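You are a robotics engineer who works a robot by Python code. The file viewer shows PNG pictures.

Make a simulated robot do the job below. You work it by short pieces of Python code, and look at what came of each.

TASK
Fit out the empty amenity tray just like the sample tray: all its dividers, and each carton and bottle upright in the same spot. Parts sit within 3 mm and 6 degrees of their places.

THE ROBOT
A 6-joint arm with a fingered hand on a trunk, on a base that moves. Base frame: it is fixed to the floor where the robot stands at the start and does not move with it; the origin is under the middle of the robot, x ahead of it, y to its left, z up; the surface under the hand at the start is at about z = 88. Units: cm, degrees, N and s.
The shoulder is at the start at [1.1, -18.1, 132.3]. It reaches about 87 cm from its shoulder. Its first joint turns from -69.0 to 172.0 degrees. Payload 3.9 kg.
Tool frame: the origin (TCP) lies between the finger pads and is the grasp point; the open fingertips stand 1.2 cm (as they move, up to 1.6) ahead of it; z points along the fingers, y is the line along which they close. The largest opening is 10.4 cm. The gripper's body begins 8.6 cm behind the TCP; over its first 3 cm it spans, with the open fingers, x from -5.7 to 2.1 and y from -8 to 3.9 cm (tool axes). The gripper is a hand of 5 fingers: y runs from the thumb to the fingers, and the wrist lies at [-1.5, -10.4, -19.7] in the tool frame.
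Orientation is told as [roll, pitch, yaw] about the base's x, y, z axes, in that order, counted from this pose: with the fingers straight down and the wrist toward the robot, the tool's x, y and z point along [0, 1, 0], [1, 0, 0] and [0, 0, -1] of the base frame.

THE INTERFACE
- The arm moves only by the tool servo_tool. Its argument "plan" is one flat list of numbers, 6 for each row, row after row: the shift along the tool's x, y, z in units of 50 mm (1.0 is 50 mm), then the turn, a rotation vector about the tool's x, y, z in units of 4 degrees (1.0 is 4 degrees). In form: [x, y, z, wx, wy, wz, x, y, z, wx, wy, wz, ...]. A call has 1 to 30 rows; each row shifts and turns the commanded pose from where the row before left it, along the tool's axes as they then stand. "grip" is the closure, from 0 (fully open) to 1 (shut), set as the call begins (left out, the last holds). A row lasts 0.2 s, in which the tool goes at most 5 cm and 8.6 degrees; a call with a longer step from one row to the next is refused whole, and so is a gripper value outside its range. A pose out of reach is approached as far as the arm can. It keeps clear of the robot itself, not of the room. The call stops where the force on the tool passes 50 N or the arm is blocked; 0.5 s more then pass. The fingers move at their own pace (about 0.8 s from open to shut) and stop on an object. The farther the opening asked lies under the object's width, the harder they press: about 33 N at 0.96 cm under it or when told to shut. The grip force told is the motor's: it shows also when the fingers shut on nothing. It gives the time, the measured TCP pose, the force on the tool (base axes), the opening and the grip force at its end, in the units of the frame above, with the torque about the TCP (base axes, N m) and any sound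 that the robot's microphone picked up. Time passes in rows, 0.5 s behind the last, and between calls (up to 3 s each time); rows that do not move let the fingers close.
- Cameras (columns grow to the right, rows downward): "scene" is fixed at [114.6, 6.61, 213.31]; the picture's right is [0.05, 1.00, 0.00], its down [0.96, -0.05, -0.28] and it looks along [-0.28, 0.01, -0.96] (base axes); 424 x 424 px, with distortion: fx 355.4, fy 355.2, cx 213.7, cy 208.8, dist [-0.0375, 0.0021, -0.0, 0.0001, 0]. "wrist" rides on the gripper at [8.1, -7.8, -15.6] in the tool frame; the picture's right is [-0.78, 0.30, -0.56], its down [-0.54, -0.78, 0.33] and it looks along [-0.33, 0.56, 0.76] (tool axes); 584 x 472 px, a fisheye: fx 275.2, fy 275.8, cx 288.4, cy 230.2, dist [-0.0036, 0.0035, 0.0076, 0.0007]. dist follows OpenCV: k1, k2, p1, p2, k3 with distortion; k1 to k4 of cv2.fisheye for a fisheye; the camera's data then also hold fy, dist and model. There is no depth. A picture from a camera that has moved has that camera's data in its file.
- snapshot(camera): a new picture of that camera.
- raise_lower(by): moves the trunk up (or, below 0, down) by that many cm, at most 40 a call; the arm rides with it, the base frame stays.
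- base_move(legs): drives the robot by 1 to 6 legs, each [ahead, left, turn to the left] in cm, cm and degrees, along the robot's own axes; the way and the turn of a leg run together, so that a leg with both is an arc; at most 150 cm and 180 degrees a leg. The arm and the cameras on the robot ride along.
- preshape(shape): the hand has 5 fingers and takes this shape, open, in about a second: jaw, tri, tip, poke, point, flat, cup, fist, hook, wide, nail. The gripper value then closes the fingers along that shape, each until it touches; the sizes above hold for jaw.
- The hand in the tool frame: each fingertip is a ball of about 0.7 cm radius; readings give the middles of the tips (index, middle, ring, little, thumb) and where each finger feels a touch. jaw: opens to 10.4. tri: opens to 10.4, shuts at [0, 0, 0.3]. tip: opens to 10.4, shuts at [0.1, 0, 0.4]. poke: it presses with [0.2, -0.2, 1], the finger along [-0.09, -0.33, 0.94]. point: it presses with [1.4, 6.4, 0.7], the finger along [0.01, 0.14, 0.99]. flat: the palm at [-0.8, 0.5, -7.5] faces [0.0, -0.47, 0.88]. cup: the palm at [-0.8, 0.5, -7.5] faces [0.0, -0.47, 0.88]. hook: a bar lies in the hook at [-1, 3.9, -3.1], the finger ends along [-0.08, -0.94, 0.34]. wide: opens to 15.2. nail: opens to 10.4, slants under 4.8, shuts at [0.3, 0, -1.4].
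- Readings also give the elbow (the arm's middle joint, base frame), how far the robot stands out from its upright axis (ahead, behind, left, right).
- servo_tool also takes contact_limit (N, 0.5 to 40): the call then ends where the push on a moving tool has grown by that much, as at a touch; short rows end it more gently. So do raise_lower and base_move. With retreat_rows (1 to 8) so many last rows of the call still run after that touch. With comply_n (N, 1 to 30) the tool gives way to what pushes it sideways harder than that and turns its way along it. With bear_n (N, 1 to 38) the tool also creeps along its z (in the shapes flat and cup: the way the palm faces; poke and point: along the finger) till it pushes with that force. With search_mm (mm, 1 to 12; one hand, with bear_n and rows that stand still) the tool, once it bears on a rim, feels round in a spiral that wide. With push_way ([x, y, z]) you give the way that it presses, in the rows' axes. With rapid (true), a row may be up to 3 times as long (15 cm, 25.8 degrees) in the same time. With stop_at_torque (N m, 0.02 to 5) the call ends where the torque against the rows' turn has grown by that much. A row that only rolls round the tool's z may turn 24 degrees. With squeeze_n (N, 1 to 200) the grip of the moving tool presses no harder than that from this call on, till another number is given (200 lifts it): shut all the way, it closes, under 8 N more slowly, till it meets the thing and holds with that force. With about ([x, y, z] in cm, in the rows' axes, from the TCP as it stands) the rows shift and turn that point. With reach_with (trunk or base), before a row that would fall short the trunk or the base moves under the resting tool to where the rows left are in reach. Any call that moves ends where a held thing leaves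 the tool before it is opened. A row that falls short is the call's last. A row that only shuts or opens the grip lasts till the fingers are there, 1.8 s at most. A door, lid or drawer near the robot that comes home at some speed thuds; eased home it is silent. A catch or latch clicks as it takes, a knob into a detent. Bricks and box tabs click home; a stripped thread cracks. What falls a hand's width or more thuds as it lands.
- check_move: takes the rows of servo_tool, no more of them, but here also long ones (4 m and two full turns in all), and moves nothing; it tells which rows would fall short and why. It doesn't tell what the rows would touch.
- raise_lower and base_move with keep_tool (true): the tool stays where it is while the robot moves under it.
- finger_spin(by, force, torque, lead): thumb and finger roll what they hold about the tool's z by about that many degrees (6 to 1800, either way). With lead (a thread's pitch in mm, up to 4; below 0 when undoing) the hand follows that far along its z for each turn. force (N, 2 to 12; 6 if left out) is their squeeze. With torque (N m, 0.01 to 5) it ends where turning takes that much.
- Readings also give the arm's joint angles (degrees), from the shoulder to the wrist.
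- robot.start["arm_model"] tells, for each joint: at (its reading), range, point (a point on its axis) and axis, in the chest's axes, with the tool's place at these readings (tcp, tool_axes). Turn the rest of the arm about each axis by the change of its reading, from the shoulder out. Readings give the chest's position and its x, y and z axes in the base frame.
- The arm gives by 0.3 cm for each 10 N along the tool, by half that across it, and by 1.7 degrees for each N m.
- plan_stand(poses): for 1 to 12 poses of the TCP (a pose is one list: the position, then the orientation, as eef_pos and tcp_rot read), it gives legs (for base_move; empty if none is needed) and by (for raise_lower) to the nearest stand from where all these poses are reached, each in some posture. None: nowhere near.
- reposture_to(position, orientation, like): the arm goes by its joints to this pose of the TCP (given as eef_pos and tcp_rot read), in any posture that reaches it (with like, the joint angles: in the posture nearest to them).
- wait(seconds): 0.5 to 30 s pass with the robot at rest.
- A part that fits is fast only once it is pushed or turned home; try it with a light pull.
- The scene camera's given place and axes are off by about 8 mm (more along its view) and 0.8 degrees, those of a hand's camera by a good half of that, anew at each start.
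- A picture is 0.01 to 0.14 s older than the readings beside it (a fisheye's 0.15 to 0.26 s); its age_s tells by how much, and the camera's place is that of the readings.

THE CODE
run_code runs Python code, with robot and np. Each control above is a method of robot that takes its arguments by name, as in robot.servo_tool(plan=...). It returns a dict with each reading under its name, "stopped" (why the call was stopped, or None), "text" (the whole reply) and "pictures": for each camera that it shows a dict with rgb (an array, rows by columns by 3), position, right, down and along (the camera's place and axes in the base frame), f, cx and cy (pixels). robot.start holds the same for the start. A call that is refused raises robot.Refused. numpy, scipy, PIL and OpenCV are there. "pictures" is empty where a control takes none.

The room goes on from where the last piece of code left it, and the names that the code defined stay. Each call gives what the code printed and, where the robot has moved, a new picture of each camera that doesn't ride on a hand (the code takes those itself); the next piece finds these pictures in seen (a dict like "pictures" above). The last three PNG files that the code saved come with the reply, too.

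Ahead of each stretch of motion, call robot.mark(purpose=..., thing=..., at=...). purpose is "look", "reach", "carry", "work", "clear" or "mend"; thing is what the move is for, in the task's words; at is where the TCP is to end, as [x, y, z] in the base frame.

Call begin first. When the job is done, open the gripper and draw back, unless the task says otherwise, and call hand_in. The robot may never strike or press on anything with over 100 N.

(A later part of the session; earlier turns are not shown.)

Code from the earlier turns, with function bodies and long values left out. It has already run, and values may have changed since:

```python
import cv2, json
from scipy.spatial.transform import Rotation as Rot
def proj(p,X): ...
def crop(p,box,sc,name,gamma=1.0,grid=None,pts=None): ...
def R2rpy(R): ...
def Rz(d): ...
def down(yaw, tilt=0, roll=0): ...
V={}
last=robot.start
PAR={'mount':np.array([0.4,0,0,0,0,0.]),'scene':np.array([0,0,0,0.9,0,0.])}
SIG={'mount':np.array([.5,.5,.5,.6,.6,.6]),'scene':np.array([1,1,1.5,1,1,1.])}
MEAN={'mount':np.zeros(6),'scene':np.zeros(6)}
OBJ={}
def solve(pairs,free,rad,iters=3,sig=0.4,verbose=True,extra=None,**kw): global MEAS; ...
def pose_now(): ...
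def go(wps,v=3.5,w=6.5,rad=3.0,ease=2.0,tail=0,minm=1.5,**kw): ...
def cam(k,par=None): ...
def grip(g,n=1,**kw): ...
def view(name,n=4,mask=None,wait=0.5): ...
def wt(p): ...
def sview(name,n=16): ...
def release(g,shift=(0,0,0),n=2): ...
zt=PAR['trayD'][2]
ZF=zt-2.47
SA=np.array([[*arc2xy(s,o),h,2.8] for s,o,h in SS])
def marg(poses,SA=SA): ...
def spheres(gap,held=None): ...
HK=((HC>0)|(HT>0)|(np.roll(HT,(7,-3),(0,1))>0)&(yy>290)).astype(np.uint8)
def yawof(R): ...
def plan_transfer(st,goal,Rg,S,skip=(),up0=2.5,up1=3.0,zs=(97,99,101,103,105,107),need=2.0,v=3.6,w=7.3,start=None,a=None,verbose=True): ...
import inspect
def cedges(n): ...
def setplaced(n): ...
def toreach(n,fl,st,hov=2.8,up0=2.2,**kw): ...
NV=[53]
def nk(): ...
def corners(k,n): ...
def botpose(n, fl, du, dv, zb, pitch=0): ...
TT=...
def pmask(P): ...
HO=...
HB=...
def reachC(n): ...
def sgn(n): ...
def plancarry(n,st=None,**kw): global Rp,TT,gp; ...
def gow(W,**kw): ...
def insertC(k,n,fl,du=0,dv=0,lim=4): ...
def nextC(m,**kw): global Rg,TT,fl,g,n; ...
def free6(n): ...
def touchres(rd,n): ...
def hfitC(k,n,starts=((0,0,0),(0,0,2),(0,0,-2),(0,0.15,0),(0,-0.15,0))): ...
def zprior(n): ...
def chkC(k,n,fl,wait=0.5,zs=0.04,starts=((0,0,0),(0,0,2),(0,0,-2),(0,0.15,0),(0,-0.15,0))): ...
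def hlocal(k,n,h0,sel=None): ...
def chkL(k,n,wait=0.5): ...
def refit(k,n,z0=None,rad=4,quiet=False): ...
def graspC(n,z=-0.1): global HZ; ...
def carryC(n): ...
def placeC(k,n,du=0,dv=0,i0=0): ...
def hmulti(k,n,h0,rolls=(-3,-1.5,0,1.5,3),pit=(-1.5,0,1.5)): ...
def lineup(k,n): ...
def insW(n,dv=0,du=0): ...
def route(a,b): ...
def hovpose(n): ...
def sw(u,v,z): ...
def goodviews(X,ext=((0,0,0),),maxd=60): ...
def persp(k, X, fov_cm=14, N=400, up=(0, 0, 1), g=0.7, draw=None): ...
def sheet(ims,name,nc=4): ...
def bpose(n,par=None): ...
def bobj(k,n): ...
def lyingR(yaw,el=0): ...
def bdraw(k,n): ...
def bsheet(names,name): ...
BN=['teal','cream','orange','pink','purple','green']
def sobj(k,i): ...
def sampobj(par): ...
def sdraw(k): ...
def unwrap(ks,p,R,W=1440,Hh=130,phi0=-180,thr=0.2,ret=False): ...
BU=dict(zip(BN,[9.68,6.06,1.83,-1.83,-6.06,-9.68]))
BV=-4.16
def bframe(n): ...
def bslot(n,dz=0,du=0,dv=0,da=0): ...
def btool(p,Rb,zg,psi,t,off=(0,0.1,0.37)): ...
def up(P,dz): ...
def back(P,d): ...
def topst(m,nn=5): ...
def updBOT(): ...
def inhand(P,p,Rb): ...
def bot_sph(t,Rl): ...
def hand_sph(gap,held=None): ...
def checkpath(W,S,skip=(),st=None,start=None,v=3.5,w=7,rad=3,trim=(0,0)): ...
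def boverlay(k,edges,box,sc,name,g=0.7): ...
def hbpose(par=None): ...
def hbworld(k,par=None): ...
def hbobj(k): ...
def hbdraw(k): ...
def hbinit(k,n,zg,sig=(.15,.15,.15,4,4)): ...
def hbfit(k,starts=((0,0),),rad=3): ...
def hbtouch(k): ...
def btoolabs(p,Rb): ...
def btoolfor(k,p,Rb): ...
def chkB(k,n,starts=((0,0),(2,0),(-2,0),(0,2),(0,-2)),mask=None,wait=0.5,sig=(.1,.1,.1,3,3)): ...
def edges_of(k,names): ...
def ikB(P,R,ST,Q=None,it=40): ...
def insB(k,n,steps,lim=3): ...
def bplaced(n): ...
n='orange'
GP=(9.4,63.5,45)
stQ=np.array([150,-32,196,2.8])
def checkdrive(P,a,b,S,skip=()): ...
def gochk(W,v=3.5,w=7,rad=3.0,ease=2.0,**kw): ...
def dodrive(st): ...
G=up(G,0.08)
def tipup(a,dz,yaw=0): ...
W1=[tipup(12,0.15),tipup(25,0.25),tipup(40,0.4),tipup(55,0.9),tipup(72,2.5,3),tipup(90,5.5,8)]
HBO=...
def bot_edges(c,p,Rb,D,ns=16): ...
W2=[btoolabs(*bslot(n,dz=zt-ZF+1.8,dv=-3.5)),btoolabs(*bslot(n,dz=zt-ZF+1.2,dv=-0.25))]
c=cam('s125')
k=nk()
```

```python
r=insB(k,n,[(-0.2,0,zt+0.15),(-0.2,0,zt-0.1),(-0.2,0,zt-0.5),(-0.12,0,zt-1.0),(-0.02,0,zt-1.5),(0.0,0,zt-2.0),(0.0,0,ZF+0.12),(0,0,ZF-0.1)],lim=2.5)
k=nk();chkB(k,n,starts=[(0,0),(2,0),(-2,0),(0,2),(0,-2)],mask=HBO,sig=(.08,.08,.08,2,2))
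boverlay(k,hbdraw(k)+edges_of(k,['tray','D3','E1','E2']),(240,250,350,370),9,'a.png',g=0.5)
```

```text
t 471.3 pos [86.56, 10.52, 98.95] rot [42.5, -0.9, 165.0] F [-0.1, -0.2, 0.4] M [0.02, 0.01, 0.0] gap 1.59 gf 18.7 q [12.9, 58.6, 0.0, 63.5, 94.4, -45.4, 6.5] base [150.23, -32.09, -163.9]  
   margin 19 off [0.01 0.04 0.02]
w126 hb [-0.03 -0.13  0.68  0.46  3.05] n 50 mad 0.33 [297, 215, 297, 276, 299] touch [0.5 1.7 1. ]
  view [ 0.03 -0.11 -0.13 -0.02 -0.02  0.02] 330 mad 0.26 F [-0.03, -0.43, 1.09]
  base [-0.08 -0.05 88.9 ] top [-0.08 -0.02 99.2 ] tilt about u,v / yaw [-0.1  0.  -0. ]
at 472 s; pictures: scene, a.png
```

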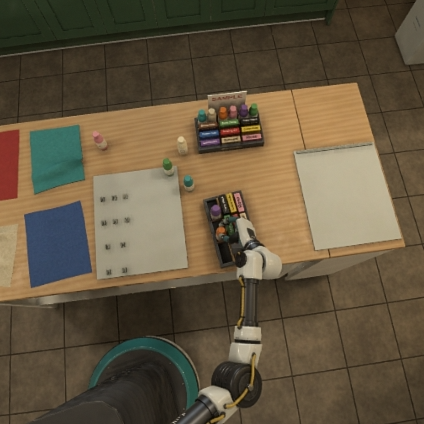

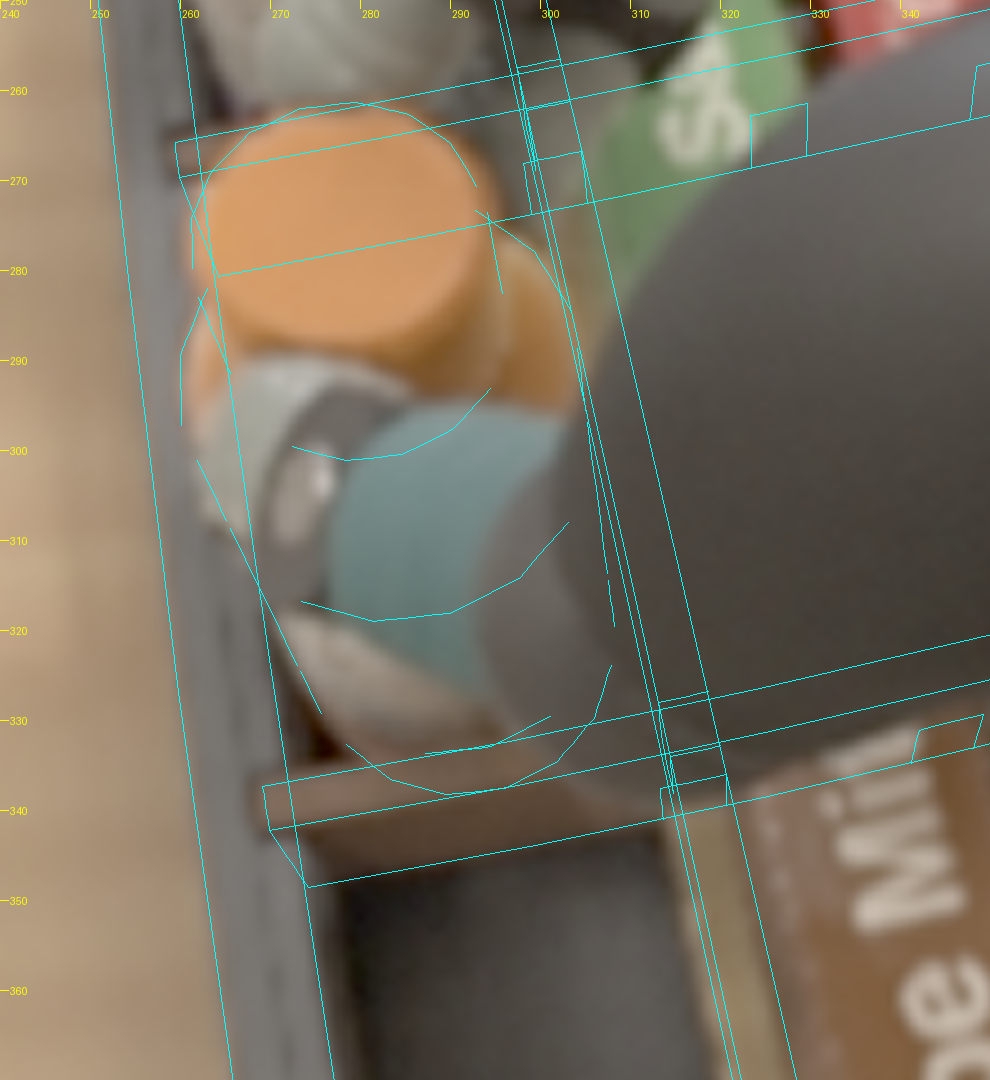

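```python
robot.mark(purpose='clear',thing='orange bottle',at=[float(x) for x in back(pose_now(),5)[0]])
release(0.62);bplaced('orange')
k=nk();view(k,mask=HO,wait=0);boverlay(k,bdraw(k,'orange')+bdraw(k,'purple')+edges_of(k,['tray']),(220,190,370,370),6,'a.png',g=0.55)
import time
def capclear(P,others,gap=3.7):
    S=spheres(gap)[:12];C=P[0]+S[:,:3]@P[1].T;m=9
    for o in others:
        p=bslot(o)[0];rr=np.linalg.norm(C[:,:2]-p[:2],axis=1)
        for r_,z in((1.2,10.3),(1.74,7.9)):
            d=np.c_[rr-r_,C[:,2]-p[2]-z];m=min(m,(np.linalg.norm(np.maximum(d,0),axis=1)+np.minimum(d.max(1),0)-S[:,3]).min())
    return m
SB=SA[(np.round((SA[:,2]-160)/6)%1==0)];print(len(SB))
t0=time.time();OPT={}
for name,others in(('green',['purple']),('teal',['cream']),('cream',['orange']),('pink',['purple','orange'])):
    for psi in range(0,360,15):
        a_=btool(*bframe(name),9.45,psi,0);b_=btool(*bslot(name),9.45,psi,0);cl=capclear(b_,others)
        if cl<0.55: continue
        if not 95<yawof(a_[1])%360<(300 if name in('teal','green') else 270): continue
        m1=marg([a_,up(a_,5)]);
        if m1.max()<8: continue
        m2=marg([b_,up(b_,5)]);OPT[name,psi]=(m1,m2,cl)
        print(name,psi,'yaws',round(yawof(a_[1])%360),round(yawof(b_[1])%360),'cl %.1f'%cl,'pick',(m1>10).sum(),'place',(m2>10).sum(),'both',topst(np.minimum(m1,m2),1))
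print(time.time()-t0)
```

```text
t 473.6 pos [86.59, 10.55, 98.9] rot [42.4, -0.9, 165.1] F [-0.7, -0.5, -0.7] M [-0.02, 0.01, -0.02] gap 3.97 gf 0.2 q [12.9, 58.6, 0.0, 63.5, 94.4, -45.4, 6.5] base [150.23, -32.09, -163.9]  
   touch None
5390
green 0 yaws 190 102 cl 1.8 pick 287 place 127 both [([135, -41, 202], 17)]
green 15 yaws 205 117 cl 1.9 pick 258 place 219 both [([135, -37, 202], 21)]
green 30 yaws 220 132 cl 1.3 pick 224 place 318 both [([134, -29, 202], 21)]
green 45 yaws 235 147 cl 0.6 pick 179 place 417 both [([133, -21, 202], 19)]
green 345 yaws 175 87 cl 1.2 pick 281 place 49 both [([135, -45, 202], 17)]
teal 0 yaws 202 102 cl 1.8 pick 445 place 173 both [([134, -29, 172], 6)]
teal 15 yaws 217 117 cl 1.1 pick 417 place 205 both [([134, -33, 184], 12)]
teal 315 yaws 157 57 cl 0.6 pick 407 place 8 both [([135, 7, 238], 0)]
teal 330 yaws 172 72 cl 1.3 pick 446 place 53 both [([135, -45, 190], 5)]
teal 345 yaws 187 87 cl 1.9 pick 454 place 117 both [([134, -29, 166], 2)]
cream 150 yaws 143 252 cl 0.9 pick 55 place 554 both [([137, -61, 160], -99)]
cream 165 yaws 158 267 cl 1.6 pick 75 place 494 both [([137, -61, 160], -99)]
cream 180 yaws 173 282 cl 2.2 pick 88 place 425 both [([131, 11, 220], -11)]
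cream 195 yaws 188 297 cl 2.3 pick 88 place 334 both [([131, 7, 214], -3)]
cream 210 yaws 203 312 cl 1.7 pick 80 place 227 both [([131, 11, 220], 8)]
cream 225 yaws 218 327 cl 1.0 pick 64 place 129 both [([130, 19, 232], 14)]
pink 195 yaws 145 297 cl 1.1 pick 3 place 277 both [([137, -61, 160], -99)]
19.690245151519775
at 474 s; pictures: scene, a.png
```

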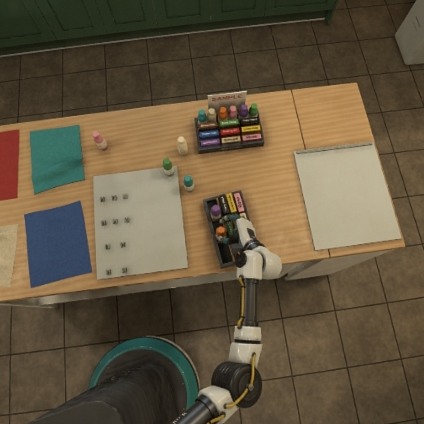

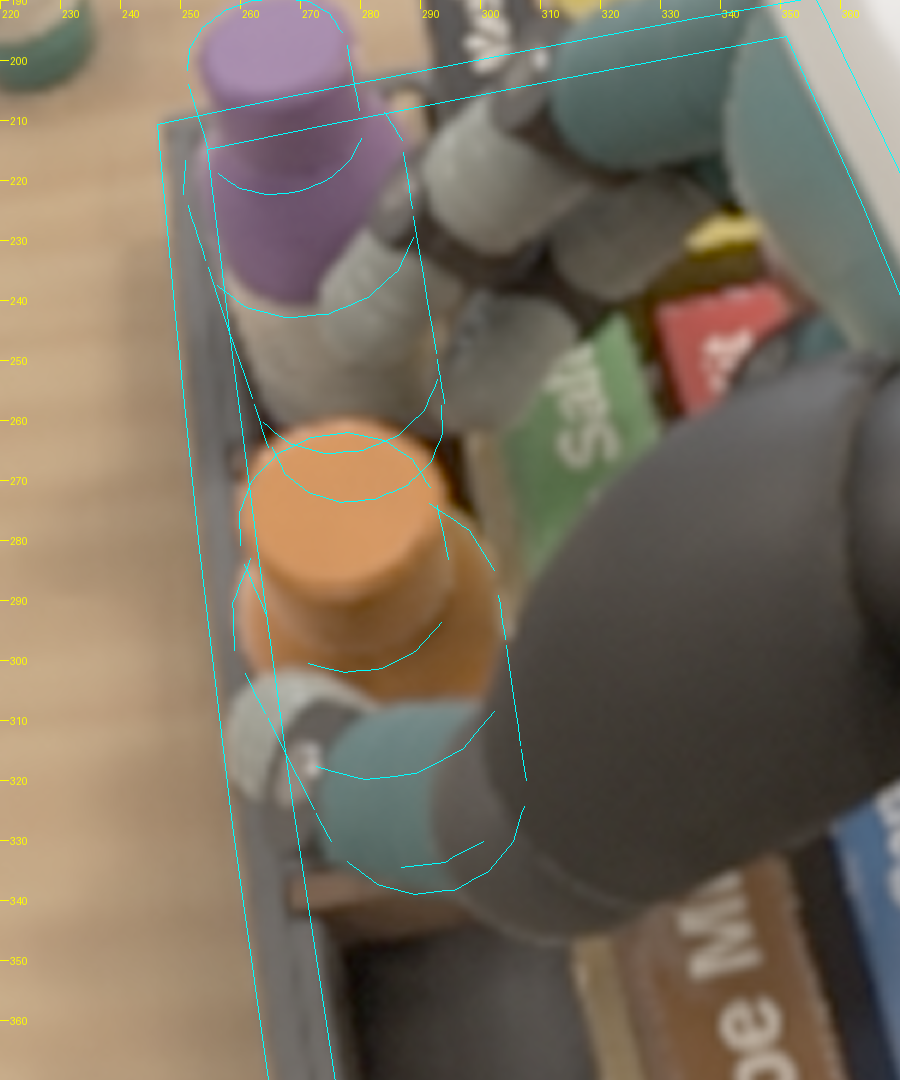

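```python
def btool2(p,Rb,zg,psi,t,ro=0,off=(0,0.1,0.37)):
    Rt=Rb@down(psi,t,ro);return p+Rb[:,2]*zg-Rt@np.array(off),Rt
name='pink'
for psi in(180,195,205):
  for t in(0,-10,-20,10):
    for ro in(0,-8,8):
        a_=btool2(*bframe(name),9.45,psi,t,ro);b_=btool2(*bslot(name),9.45,psi,t,ro);cl=capclear(b_,['purple','orange'])
        m1=marg([a_,up(a_,4)])
        if m1.max()<14 or cl<0.5: continue
        m2=marg([b_,up(b_,5),up(b_,11)]);j=np.where(m2>10)[0]
        if not len(j): continue
        i=m1.argmax();c_=np.linalg.norm(SA[j,:2]-SA[i,:2],axis=1)+0.6*np.abs(SA[j,2]-SA[i,2]);jj=j[c_.argmin()]
        print(psi,t,ro,'cl %.1f'%cl,'pick',(m1>10).sum(),topst(m1,1),'place',SA[jj].round(),int(m2[jj]))
```

```text
180 10 0 cl 1.8 pick 8 [([134, -33, 250], 20)] place [137. -13. 208.   3.] 10
180 10 -8 cl 1.9 pick 9 [([134, -33, 250], 20)] place [142. -12. 214.   3.] 10
180 10 8 cl 1.7 pick 3 [([134, -33, 250], 15)] place [132.  -9. 208.   3.] 10
195 0 0 cl 1.1 pick 3 [([135, -37, 250], 15)] place [137. -13. 208.   3.] 11
195 0 -8 cl 1.1 pick 9 [([134, -33, 250], 21)] place [136.  -9. 208.   3.] 10
195 10 0 cl 1.2 pick 16 [([134, -33, 244], 23)] place [132.  -1. 214.   3.] 12
195 10 -8 cl 1.2 pick 20 [([134, -33, 244], 27)] place [146.   8. 232.   3.] 11
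195 10 8 cl 1.1 pick 9 [([134, -29, 250], 19)] place [140.   4. 226.   3.] 11
205 0 0 cl 0.7 pick 8 [([134, -29, 250], 17)] place [132.  -9. 208.   3.] 10
205 0 -8 cl 0.7 pick 14 [([134, -29, 250], 23)] place [132.  -9. 208.   3.] 10
205 -10 -8 cl 0.6 pick 9 [([134, -29, 256], 18)] place [141.  -8. 214.   3.] 11
205 10 0 cl 0.7 pick 17 [([134, -29, 244], 24)] place [140.  12. 232.   3.] 12
205 10 -8 cl 0.7 pick 23 [([134, -29, 244], 29)] place [136.  -1. 220.   3.] 10
205 10 8 cl 0.6 pick 8 [([134, -25, 250], 17)] place [131.   3. 220.   3.] 10
at 474 s; pictures: none, as the robot has not moved
```

```python
BPL={'green':((9.45,15,0,0),[135,-37,202,2.8],[135,-37,202,2.8]),'pink':((9.45,190,10,-4),[134.4,-33,246,2.8],[134,-3,214,2.8]),'cream':((9.45,205,0,0),[131.2,5,228,2.8],[131.2,5,228,2.8]),'teal':((9.45,15,0,0),[134.3,-33,184,2.8],[134.3,-33,184,2.8])}
def nextB(m,hov=3.2,up0=3.2):
    global n,G,TT,GP
    n=m;GP=BPL[n][0];G=btool2(*bframe(n),*GP)
    TT=plan_transfer(BPL[n][1],G[0]+[0,0,hov],G[1],hand_sph(4.2),up0=up0,up1=0.8,zs=(102,103,104,105,106,107),need=1.5);print([(p.round(1),R2rpy(R).round(0)) for p,R in TT[1]+TT[3]])
def do_transfer(T,v=3.6,w=7.3,g1=None,g2=None):
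    c,w1,legs,w2,info,st=T;kw1={} if g1 is None else dict(grip=g1);kw2={} if g2 is None else dict(grip=g2)
    if legs: gochk(w1,v=v,w=w,**kw1);dodrive(st)
    gochk(w2,v=v,w=w,**kw2)
def refitB(k,n,rad=3):
    old=PAR['b_'+n].copy();MEAN['b_'+n]=old.copy();MEAN['b_'+n][2:]=[88.85 if n=='green' else 88.12,0,0];SIG['b_'+n][:]=[.4,.4,.04,.2,.2];pr=bobj(k,n)
    solve([pr],['b_'+n],rad,iters=2,step=3,endm=0.5,verbose=False);r=solve([pr],['b_'+n],1.5,iters=2,step=2,endm=0.5,verbose=False)[pr]
    print('  ',n,PAR['b_'+n].round(2),'d',(PAR['b_'+n]-old).round(2),'n',len(r),'mad %.2f'%np.median(np.abs(r)));return len(r)>40 and np.median(np.abs(r))<0.45 and np.abs(PAR['b_'+n]-old)[:2].max()<0.6
def reachB(n):
    robot.mark(purpose='reach',thing=n+' bottle',at=[float(x) for x in G[0]])
    do_transfer(TT,g2=0.58);k=nk();view(k,mask=HO);ok=refitB(k,n);boverlay(k,bdraw(k,n),(150,190,370,370),5,'a.png');unwrap([k],*bframe(n),phi0=0,thr=0.1).save('b.png');return ok
nextB('green')
print(reachB(n))
```

```text
transfer z,t,fw,margin,clear,rows (103, 1.0, 0, 19, 1.6, 11, 1) legs [[16.0, -0.0, 6.0]]
[(array([ 86.5,  10.5, 102.1]), array([ 42.,  -1., 165.])), (array([ 79.5,   4.5, 103. ]), array([   0.,    0., -161.])), (array([ 60.9,  -7.8, 102.7]), array([  -0.,    0., -155.])), (array([ 60.9,  -7.8, 101.9]), array([  -0.,    0., -155.]))]
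t 476.6 pos [79.37, 4.35, 102.93] rot [0.0, 0.1, -161.0] F [0.3, -0.4, 0.2] M [0.01, -0.01, 0.0] gap 3.97 gf 0.1 q [45.5, 37.6, 0.0, 55.5, 41.1, -71.9, -24.3] base [150.23, -32.09, -163.9]  
   rows 11 margin 19 off [-0.1  -0.19 -0.07] [ 0.03 -0.09 -0.1 ]
t 479.0 pos [60.85, -7.99, 103.02] rot [0.0, 0.2, -155.2] F [-0.3, -0.3, 0.0] M [-0.01, -0.01, 0.01] gap 3.97 gf 0.0 q [45.4, 37.7, 0.0, 55.7, 41.2, -71.9, -24.2] base [134.83, -36.64, -158.1]  
t 479.6 pos [60.8, -7.69, 101.77] rot [0.1, 0.3, -155.2] F [-0.2, -0.1, -1.2] M [-0.02, -0.04, -0.02] gap 4.28 gf 0.0 q [45.1, 37.4, 0.0, 54.1, 41.4, -70.4, -25.2] base [134.84, -36.63, -158.1]  
   rows 1 margin 32 off [-0.05  0.14 -0.13] [-0.04 -0.25 -0.2 ]
   green [60.75 -7.83 88.84 -0.07 -0.01] d [-0.02  0.04 -0.05 -0.14  0.05] n 85 mad 0.34
True
at 480 s; pictures: scene, a.png, b.png
```

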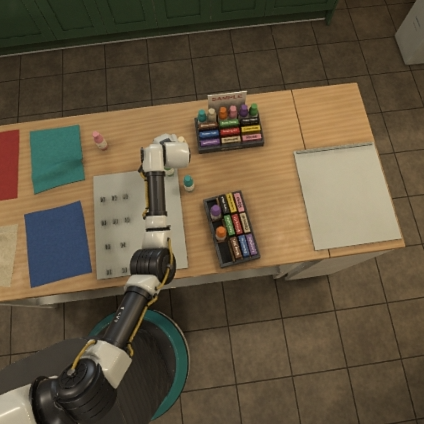

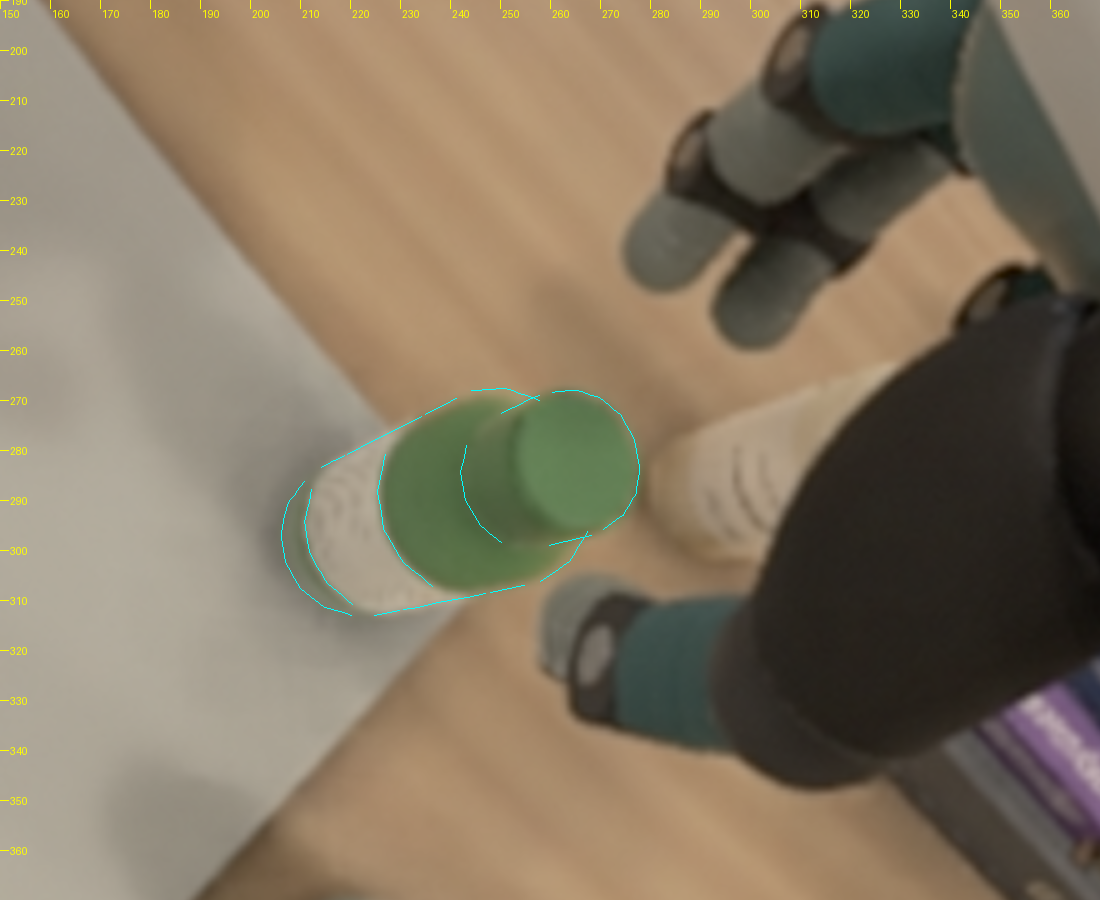

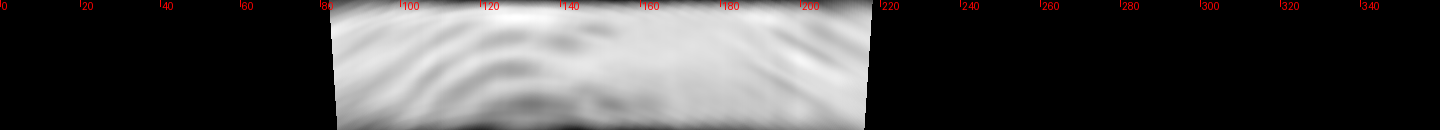

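```python
PAR['BD'][4]=7.35
def graspB(n):
    GP=BPL[n][0];G=btool2(*bframe(n),*GP);r=go([G],v=1.2,contact_limit=4);assert not r['stopped']
    k=nk();view(k,mask=HO);refitB(k,n,2.5);c=cam(k);p,Rb=bframe(n);t=c['R'].T@(p+9.45*Rb[:,2]-c['tcp']);print('axis point in tool',t.round(2))
    assert np.abs(t-[0,0.1,0.37]).max()<0.33
    hbinit(k,n,9.45,sig=(.15,.2,.05,3,3));grip(1.0,n=1,squeeze_n=12)
    k=nk();view(k,mask=HB);hbfit(k,((0,0),(2,0),(-2,0),(0,2),(0,-2)));boverlay(k,hbdraw(k),(200,220,340,340),8,'a.png',g=0.6);assert 1.2<last['finger_gap']<2.4
graspB(n)
def wmid(x,y,zb,yaw): return btoolabs(np.array([x,y,zb]),Rz(yaw))
p0=hbworld('w%d'%NV[0])[0]
W2=[wmid(*p0[:2],91.5,190),wmid(66,-8.5,93,175),wmid(73.5,-5.5,93.2,140),btoolabs(*bslot(n,dz=zt-ZF+1.6,du=-0.7,dv=-3.5)),btoolabs(*bslot(n,dz=zt-ZF+1.2,du=-0.5,dv=-0.35))]
checkpath(W2,hand_sph(2.4,bot_sph(*hbpose())),('b_'+n,),v=3,trim=(2,0))
checkpath([btoolabs(*bslot(n))],hand_sph(3.8),('b_'+n,),start=W2[-1],v=1)
```

```text
t 481.9 pos [60.83, -7.73, 98.79] rot [-0.1, -0.2, -154.7] F [0.0, 0.2, -0.1] M [-0.02, 0.02, 0.0] gap 4.28 gf 0.1 q [44.7, 36.2, 0.0, 49.8, 41.9, -66.0, -28.4] base [134.84, -36.63, -158.1]  
   rows 5 margin 27 off [-0.01  0.04  0.13] [0.08 0.23 0.3 ]
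   green [60.82 -7.78 88.83 -0.07  0.02] d [ 0.06  0.04 -0.01 -0.    0.03] n 96 mad 0.41
axis point in tool [-0.05 -0.01  0.51]
t 483.9 pos [60.84, -7.73, 98.79] rot [-0.1, -0.2, -154.7] F [1.2, 0.6, 0.6] M [0.02, 0.02, -0.01] gap 1.55 gf 11.5 q [44.7, 36.2, 0.0, 49.8, 41.9, -66.0, -28.4] base [134.84, -36.63, -158.1]  
   tips [[0.96, 1.32, 0.35], [-0.82, 1.4, 0.38], [-2.48, -0.76, -5.68], [-3.57, -0.78, -6.25], [0.04, -1.79, 0.34]] ['touch: [[0.59, 0.92, 0.42], [-0.62, 0.93, 0.38], -, -, [0.03, -1.22, 0.28]]']
w130 hb [-0.04  0.05  0.52 -0.07  0.39] n 82 mad 0.28 [481, 485, 475, 482, 483] touch [1.3 0.6 1.6]
   rows 17 margin 17.0 q2max 53.0 elbow z 113.0
   clear [(0.9, 'b_purple', 14, 17), (1.2, 'black', 14, 17), (1.2, 'tray', 14, 22)]
   rows 6 margin 22.0 q2max 53.0 elbow z 115.0
   clear [(1.0, 'b_purple', 5, 9), (2.3, 'black', 5, 1), (4.4, 'yellow', 5, 1)]
at 484 s; pictures: scene, a.png
```

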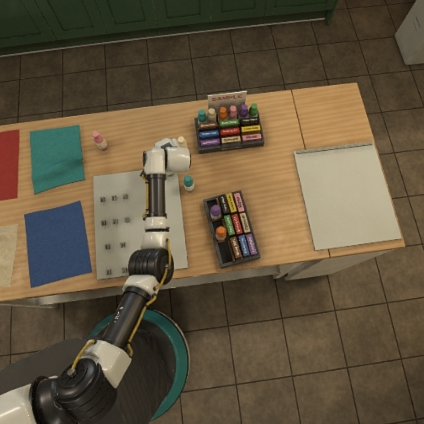

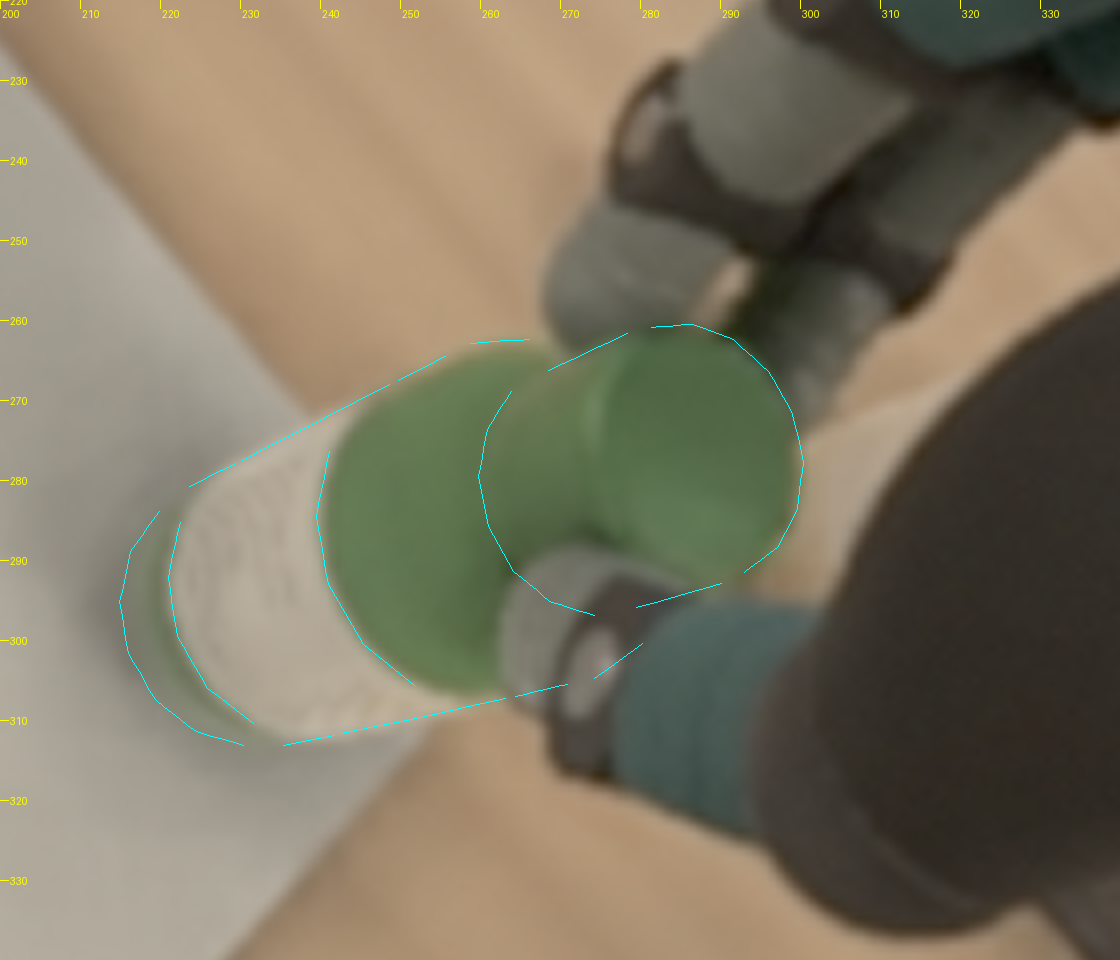

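```python
src=inspect.getsource(bot_edges).replace('(R,0.35,l0-.1)','(R,1.3,l0-.1)').replace('(R-0.08,0.05,-1)','(R-0.18,0.05,-1)');exec(src)
PAR['BD'][0]=1.72
hbfit('w%d'%NV[0])
def carryB(n,W2):
    robot.mark(purpose='carry',thing=n+' bottle',at=[float(x) for x in btoolabs(*bslot(n))[0]])
    gochk(W2,v=3);return lookB(n)
def lookB(n,starts=((0,0),(1.5,0),(-1.5,0),(0,1.5),(0,-1.5)),sig=(.1,.1,.04,2.5,2.5)):
    k=nk();o=chkB(k,n,starts=starts,mask=HB,sig=sig)
    boverlay(k,hbdraw(k)+edges_of(k,['tray','D3','E1','E2']),(180,220,330,360),8,'a.png',g=0.55);return k,o
k,o=carryB(n,W2)
```

```text
w130 hb [-0.03  0.04  0.52 -0.91  0.68] n 75 mad 0.23 [506] touch [1.3 0.7 1.6]
t 488.9 pos [74.98, 7.17, 102.43] rot [-0.2, -0.2, 117.0] F [0.8, 0.6, -1.1] M [0.03, -0.03, -0.02] gap 1.56 gf 12.4 q [9.6, 52.9, 0.0, 88.9, 15.4, -93.6, 79.7] base [134.84, -36.63, -158.1]  
   rows 17 margin 17 off [ 0.06 -0.03 -0.25] [-0.34 -0.11  0.1 ]
w131 hb [-0.11  0.09  0.5  -0.73  1.9 ] n 81 mad 0.35 [460, 460, 463, 461, 462] touch [-0.1  0.3  1.9]
  view [ 0.07 -0.03 -0.08 -0.    0.05  0.09] 293 mad 0.21 F [0.24, 0.02, -0.3]
  base [-0.2  -0.7  92.51] top [ -0.32  -0.38 102.8 ] tilt about u,v / yaw [-1.8 -0.7  0.2]
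at 489 s; pictures: scene, a.png
```

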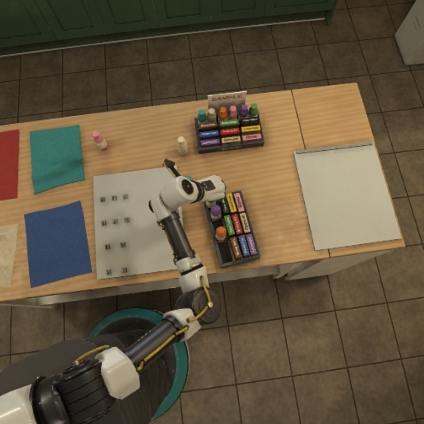

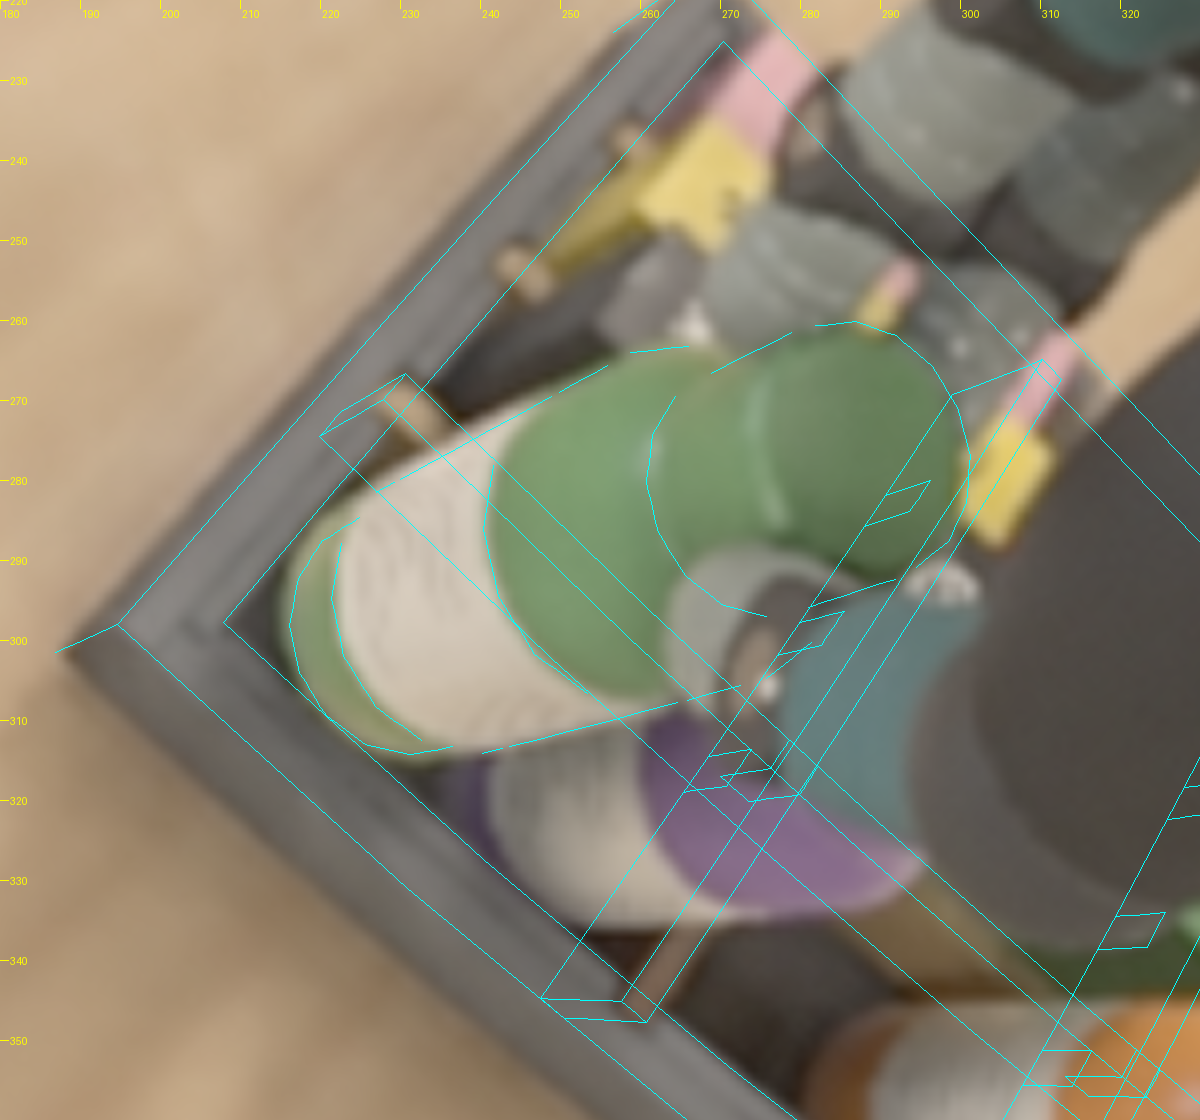

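```python
src=src.replace('(R-0.18,0.05,-1)','(R-0.07,0.05,-1)');exec(src)
def rep(k,n):
    p,Rb=hbworld(k);o=np.array([BU[n],BV,0]);e=np.degrees(Rot.from_matrix(Rz(PAR['tray'][2]).T@Rb@Rz(90).T).as_rotvec())
    print('  base',(wt(p)-o).round(2),'top',(wt(p+10.3*Rb[:,2])-o).round(2),'tilt',e.round(1))
hbfit(k,rad=2);rep(k,n)
def bmask(k,p,Rb):
    c=cam(k);m=np.zeros((472,584),np.uint8);an=np.arange(16)*np.pi/8
    P=np.concatenate([p+z*Rb[:,2]+r_*(np.cos(an)[:,None]*Rb[:,0]+np.sin(an)[:,None]*Rb[:,1]) for z,r_ in((0,1.72),(4,1.72),(7.5,1.72),(10.3,1.2))]);cv2.fillConvexPoly(m,cv2.convexHull(np.round(proj(c,P)).astype(np.int32)),1)
    return cv2.dilate(m,np.ones((5,5),np.uint8))>0
def placedfit(ks,m,held=True,rad=2.5):
    sv={}
    for k in ks:
        sv[k]=V[k].get('occ');V[k]['occ']=HK.copy();c=cam(k)['position'];d=np.linalg.norm(bpose(m)[0]-c)
        if held and 'hb_'+k in OBJ: V[k]['occ']|=HOCC[k]
        for o in BN:
            if o!=m and o in PLACED and np.linalg.norm(bpose(o)[0]-c)<d: V[k]['occ']|=bmask(k,*bpose(o))
    MEAN['b_'+m]=np.r_[bslot(m)[0],0,0];SIG['b_'+m][:]=[.3,.3,.04,.4,.4];sel=list(range(6))+list(range(8,24))+list(range(40,56))
    res=solve([bobj(k,m) for k in ks],['b_'+m],rad,step=3,endm=0.5,sel=sel,verbose=False);r=np.concatenate(list(res.values()))
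    for k in ks:
        V[k].pop('occ')
        if sv[k] is not None: V[k]['occ']=sv[k]
    print('  ',m,(wt(PAR['b_'+m][:3])-[BU[m],BV,0]).round(2),'tilt',PAR['b_'+m][3:].round(1),'n',len(r),'mad %.2f'%np.median(np.abs(r)))
PLACED=['purple','orange'];HOCC={k:bmask(k,*hbworld(k))}
for m in PLACED: placedfit([k],m)
boverlay(k,hbdraw(k)+bdraw(k,'purple')+bdraw(k,'orange'),(200,240,380,410),7,'a.png',g=0.55)
```

```text
w131 hb [-0.08  0.07  0.5  -0.51  1.25] n 99 mad 0.32 [564] touch [-0.1  0.6  1.7]
  base [-0.25 -0.61 92.51] top [ -0.33  -0.41 102.81] tilt [-1.2 -0.4  0.2]
   purple [ 0.24  0.03 89.05] tilt [-0.1 -0.1] n 25 mad 0.25
   orange [-0.05 -0.05 89.05] tilt [ 0. -0.] n 52 mad 0.35
at 489 s; pictures: a.png
```

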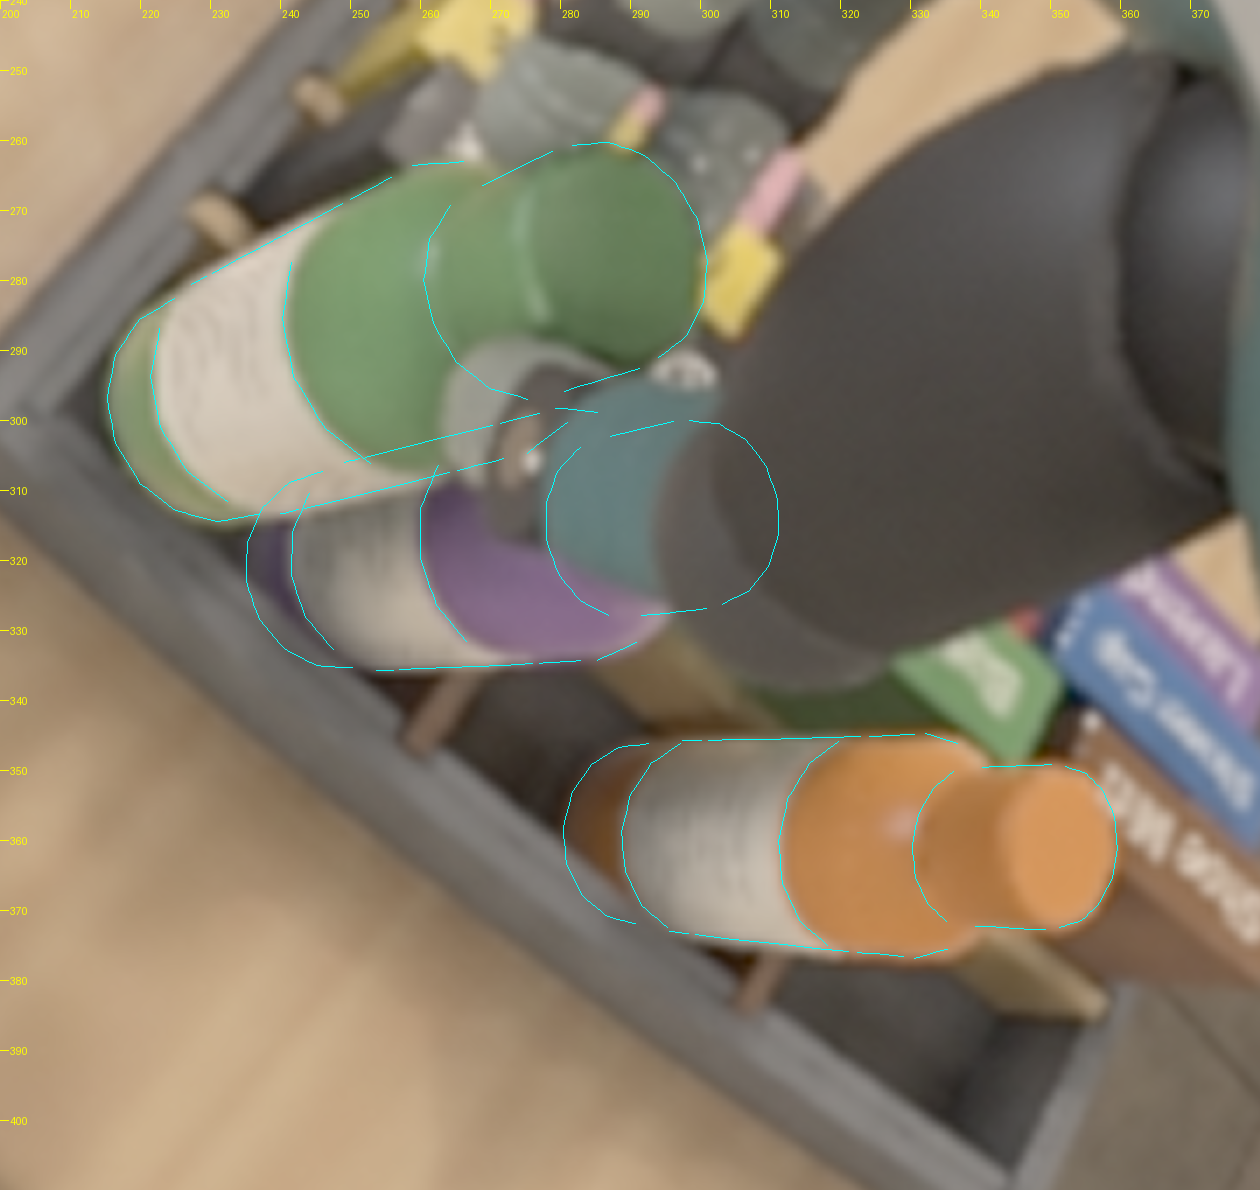

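```python
r=insB(k,n,[(0.0,-0.25,zt+0.85),(0.08,0,zt+0.65),(0.08,0,zt+0.4)])
k,o=lookB(n)
```

```text
t 490.4 pos [75.34, 7.77, 101.95] rot [-0.2, -1.2, 116.6] F [0.4, 0.5, -0.8] M [-0.01, 0.06, 0.0] gap 1.56 gf 12.1 q [7.7, 53.4, 0.0, 89.3, 14.9, -92.7, 81.3] base [134.84, -36.63, -158.1]  
   margin 22 off [0.01 0.13 0.  ]
w132 hb [-0.1   0.05  0.47 -0.28  1.39] n 99 mad 0.33 [521, 546, 539, 522, 538] touch [ 0.4 -0.3  2.1]
  view [ 0.07 -0.1   0.    0.05  0.05 -0.02] 303 mad 0.23 F [-0.07, -0.22, -0.92]
  base [ 0.16 -0.04 92.04] top [  0.16   0.01 102.34] tilt about u,v / yaw [-0.3  0.  -0.3]
at 491 s; pictures: scene, a.png
```

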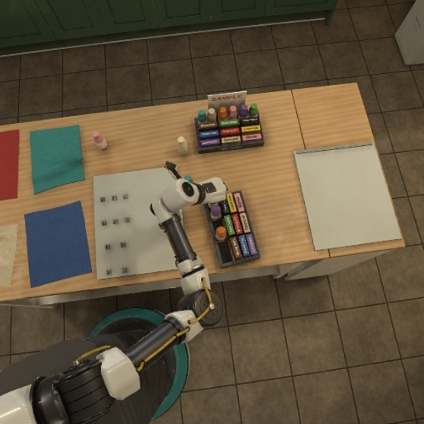

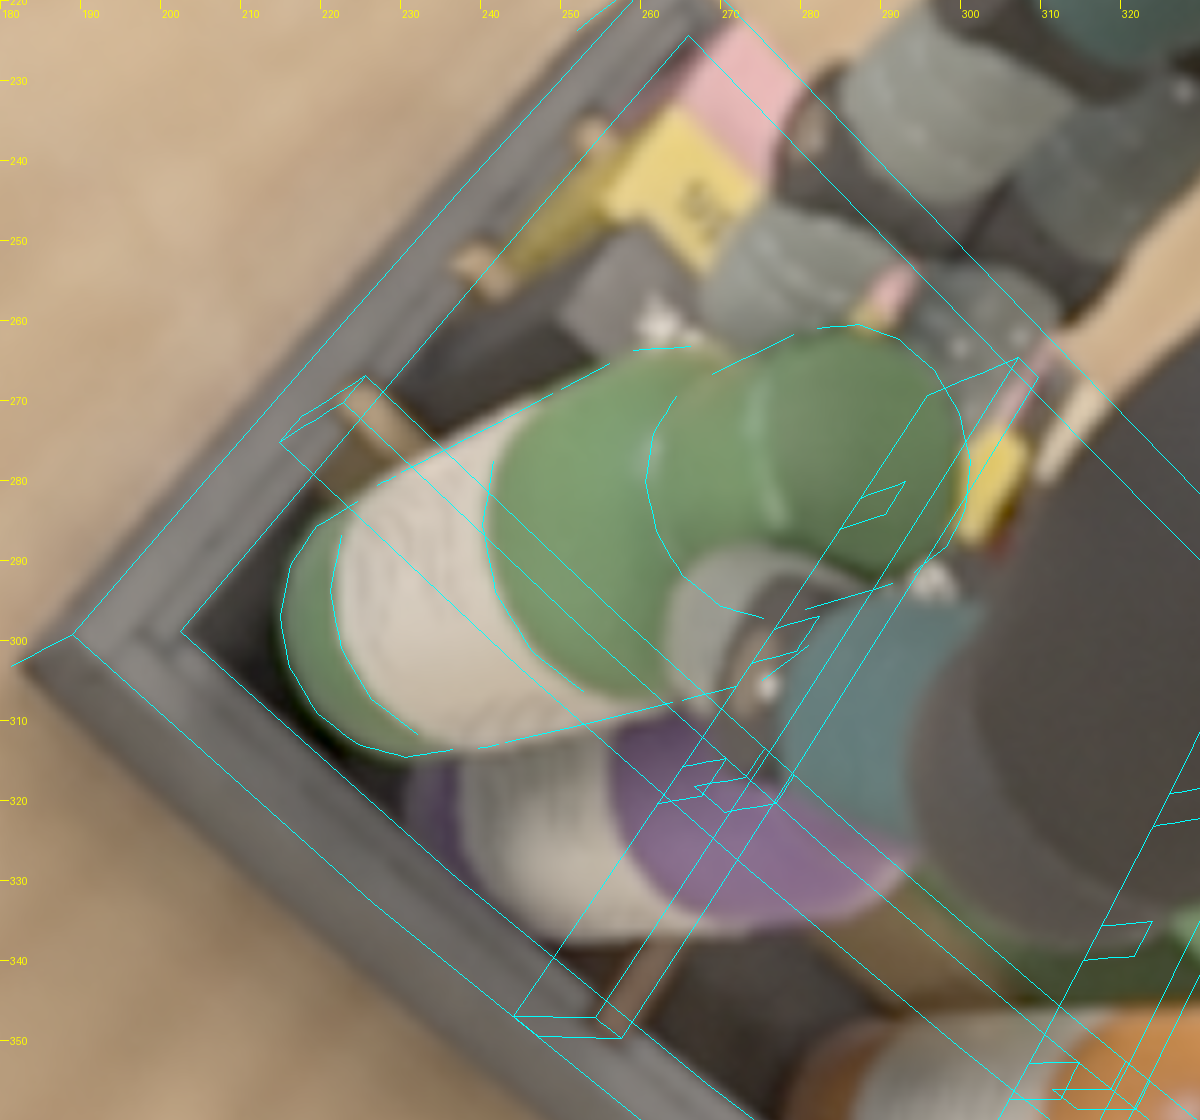

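```python
import inspect
print(n,k,pose_now())
```

```text
green w132 (array([ 75.38,   7.76, 101.96]), array([[-0.89, -0.45, -0.01],
       [-0.45,  0.89,  0.02],
       [-0.  ,  0.02, -1.  ]]))
at 491 s; pictures: none, as the robot has not moved
```

```python
robot.mark(purpose='carry',thing='green bottle',at=[float(x) for x in btoolabs(*bslot(n))[0]])
r=insB(k,n,[(0.08,0,zt+0.2),(0.08,0,zt-0.1),(0.06,0,zt-0.5),(0.04,0,zt-1.2),(0.02,0,ZF+0.6),(0,0,ZF+0.12),(0,0,ZF-0.1)],lim=2.5)
print(r['stopped'],r['text'][:900])
k,o=lookB(n)
```

```text
t 492.7 pos [75.0, 7.51, 98.9] rot [0.0, -2.0, 117.0] F [-0.9, 0.2, 0.2] M [0.0, -0.02, 0.01] gap 1.41 gf 12.0 q [7.6, 49.5, 0.0, 85.7, 10.4, -88.6, 80.4] base [134.84, -36.63, -158.1]  
   margin 23 off [-0.23 -0.2   0.03]
None clock: 492.7
eef_pos: [75.0, 7.51, 98.9]
tcp_rot: [0.0, -2.0, 117.0]
contact_force: [-0.9, 0.2, 0.2]
moment: [0.0, -0.02, 0.01]
finger_gap: 1.41
grasp_force: 12.0
shape: tri
fingertips: [[1.08, 1.22, 0.35], [-0.88, 1.29, 0.39], [-2.53, -0.38, -6.56], [-3.76, -0.55, -7.13], [-0.16, -1.78, 0.31]]
touch: [[0.73, 0.78, 0.4], [-0.77, 0.86, 0.4], -, -, [-0.13, -1.2, 0.32]]
joint angles: [7.6, 49.5, 0.0, 85.7, 10.4, -88.6, 80.4]
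elbow: [112.53, 0.77, 113.92]
joints allow a turn about the tool's z of: [70.0, -40.0]
trunk travel left (down, up): [-45.3, 0.4]
robot x, y, heading: [134.84, -36.63, -158.1]
stands out: [41.7, 32.0, 28.5, 68.7]
chest position: [137.48, -35.1, 135.0]
chest axes: [[-0.9276, -0.3736, -0.0005], [0.3735, -0.9276, 0.0041], [-0.002, 0.0037, 1.0]]
w133 hb [-0.07 -0.01  0.45 -0.09  1.25] n 92 mad 0.33 [435, 448, 449, 443, 448] touch [-0.3 -0.3  1. ]
  view [ 0.23 -0.   -0.03  0.01  0.   -0.02] 308 mad 0.24 F [-0.3, 0.18, 0.42]
  base [-0.17 -0.03 88.99] top [-0.07 -0.12 99.29] tilt about u,v / yaw [0.5 0.6 0.1]
at 493 s; pictures: scene, a.png
```

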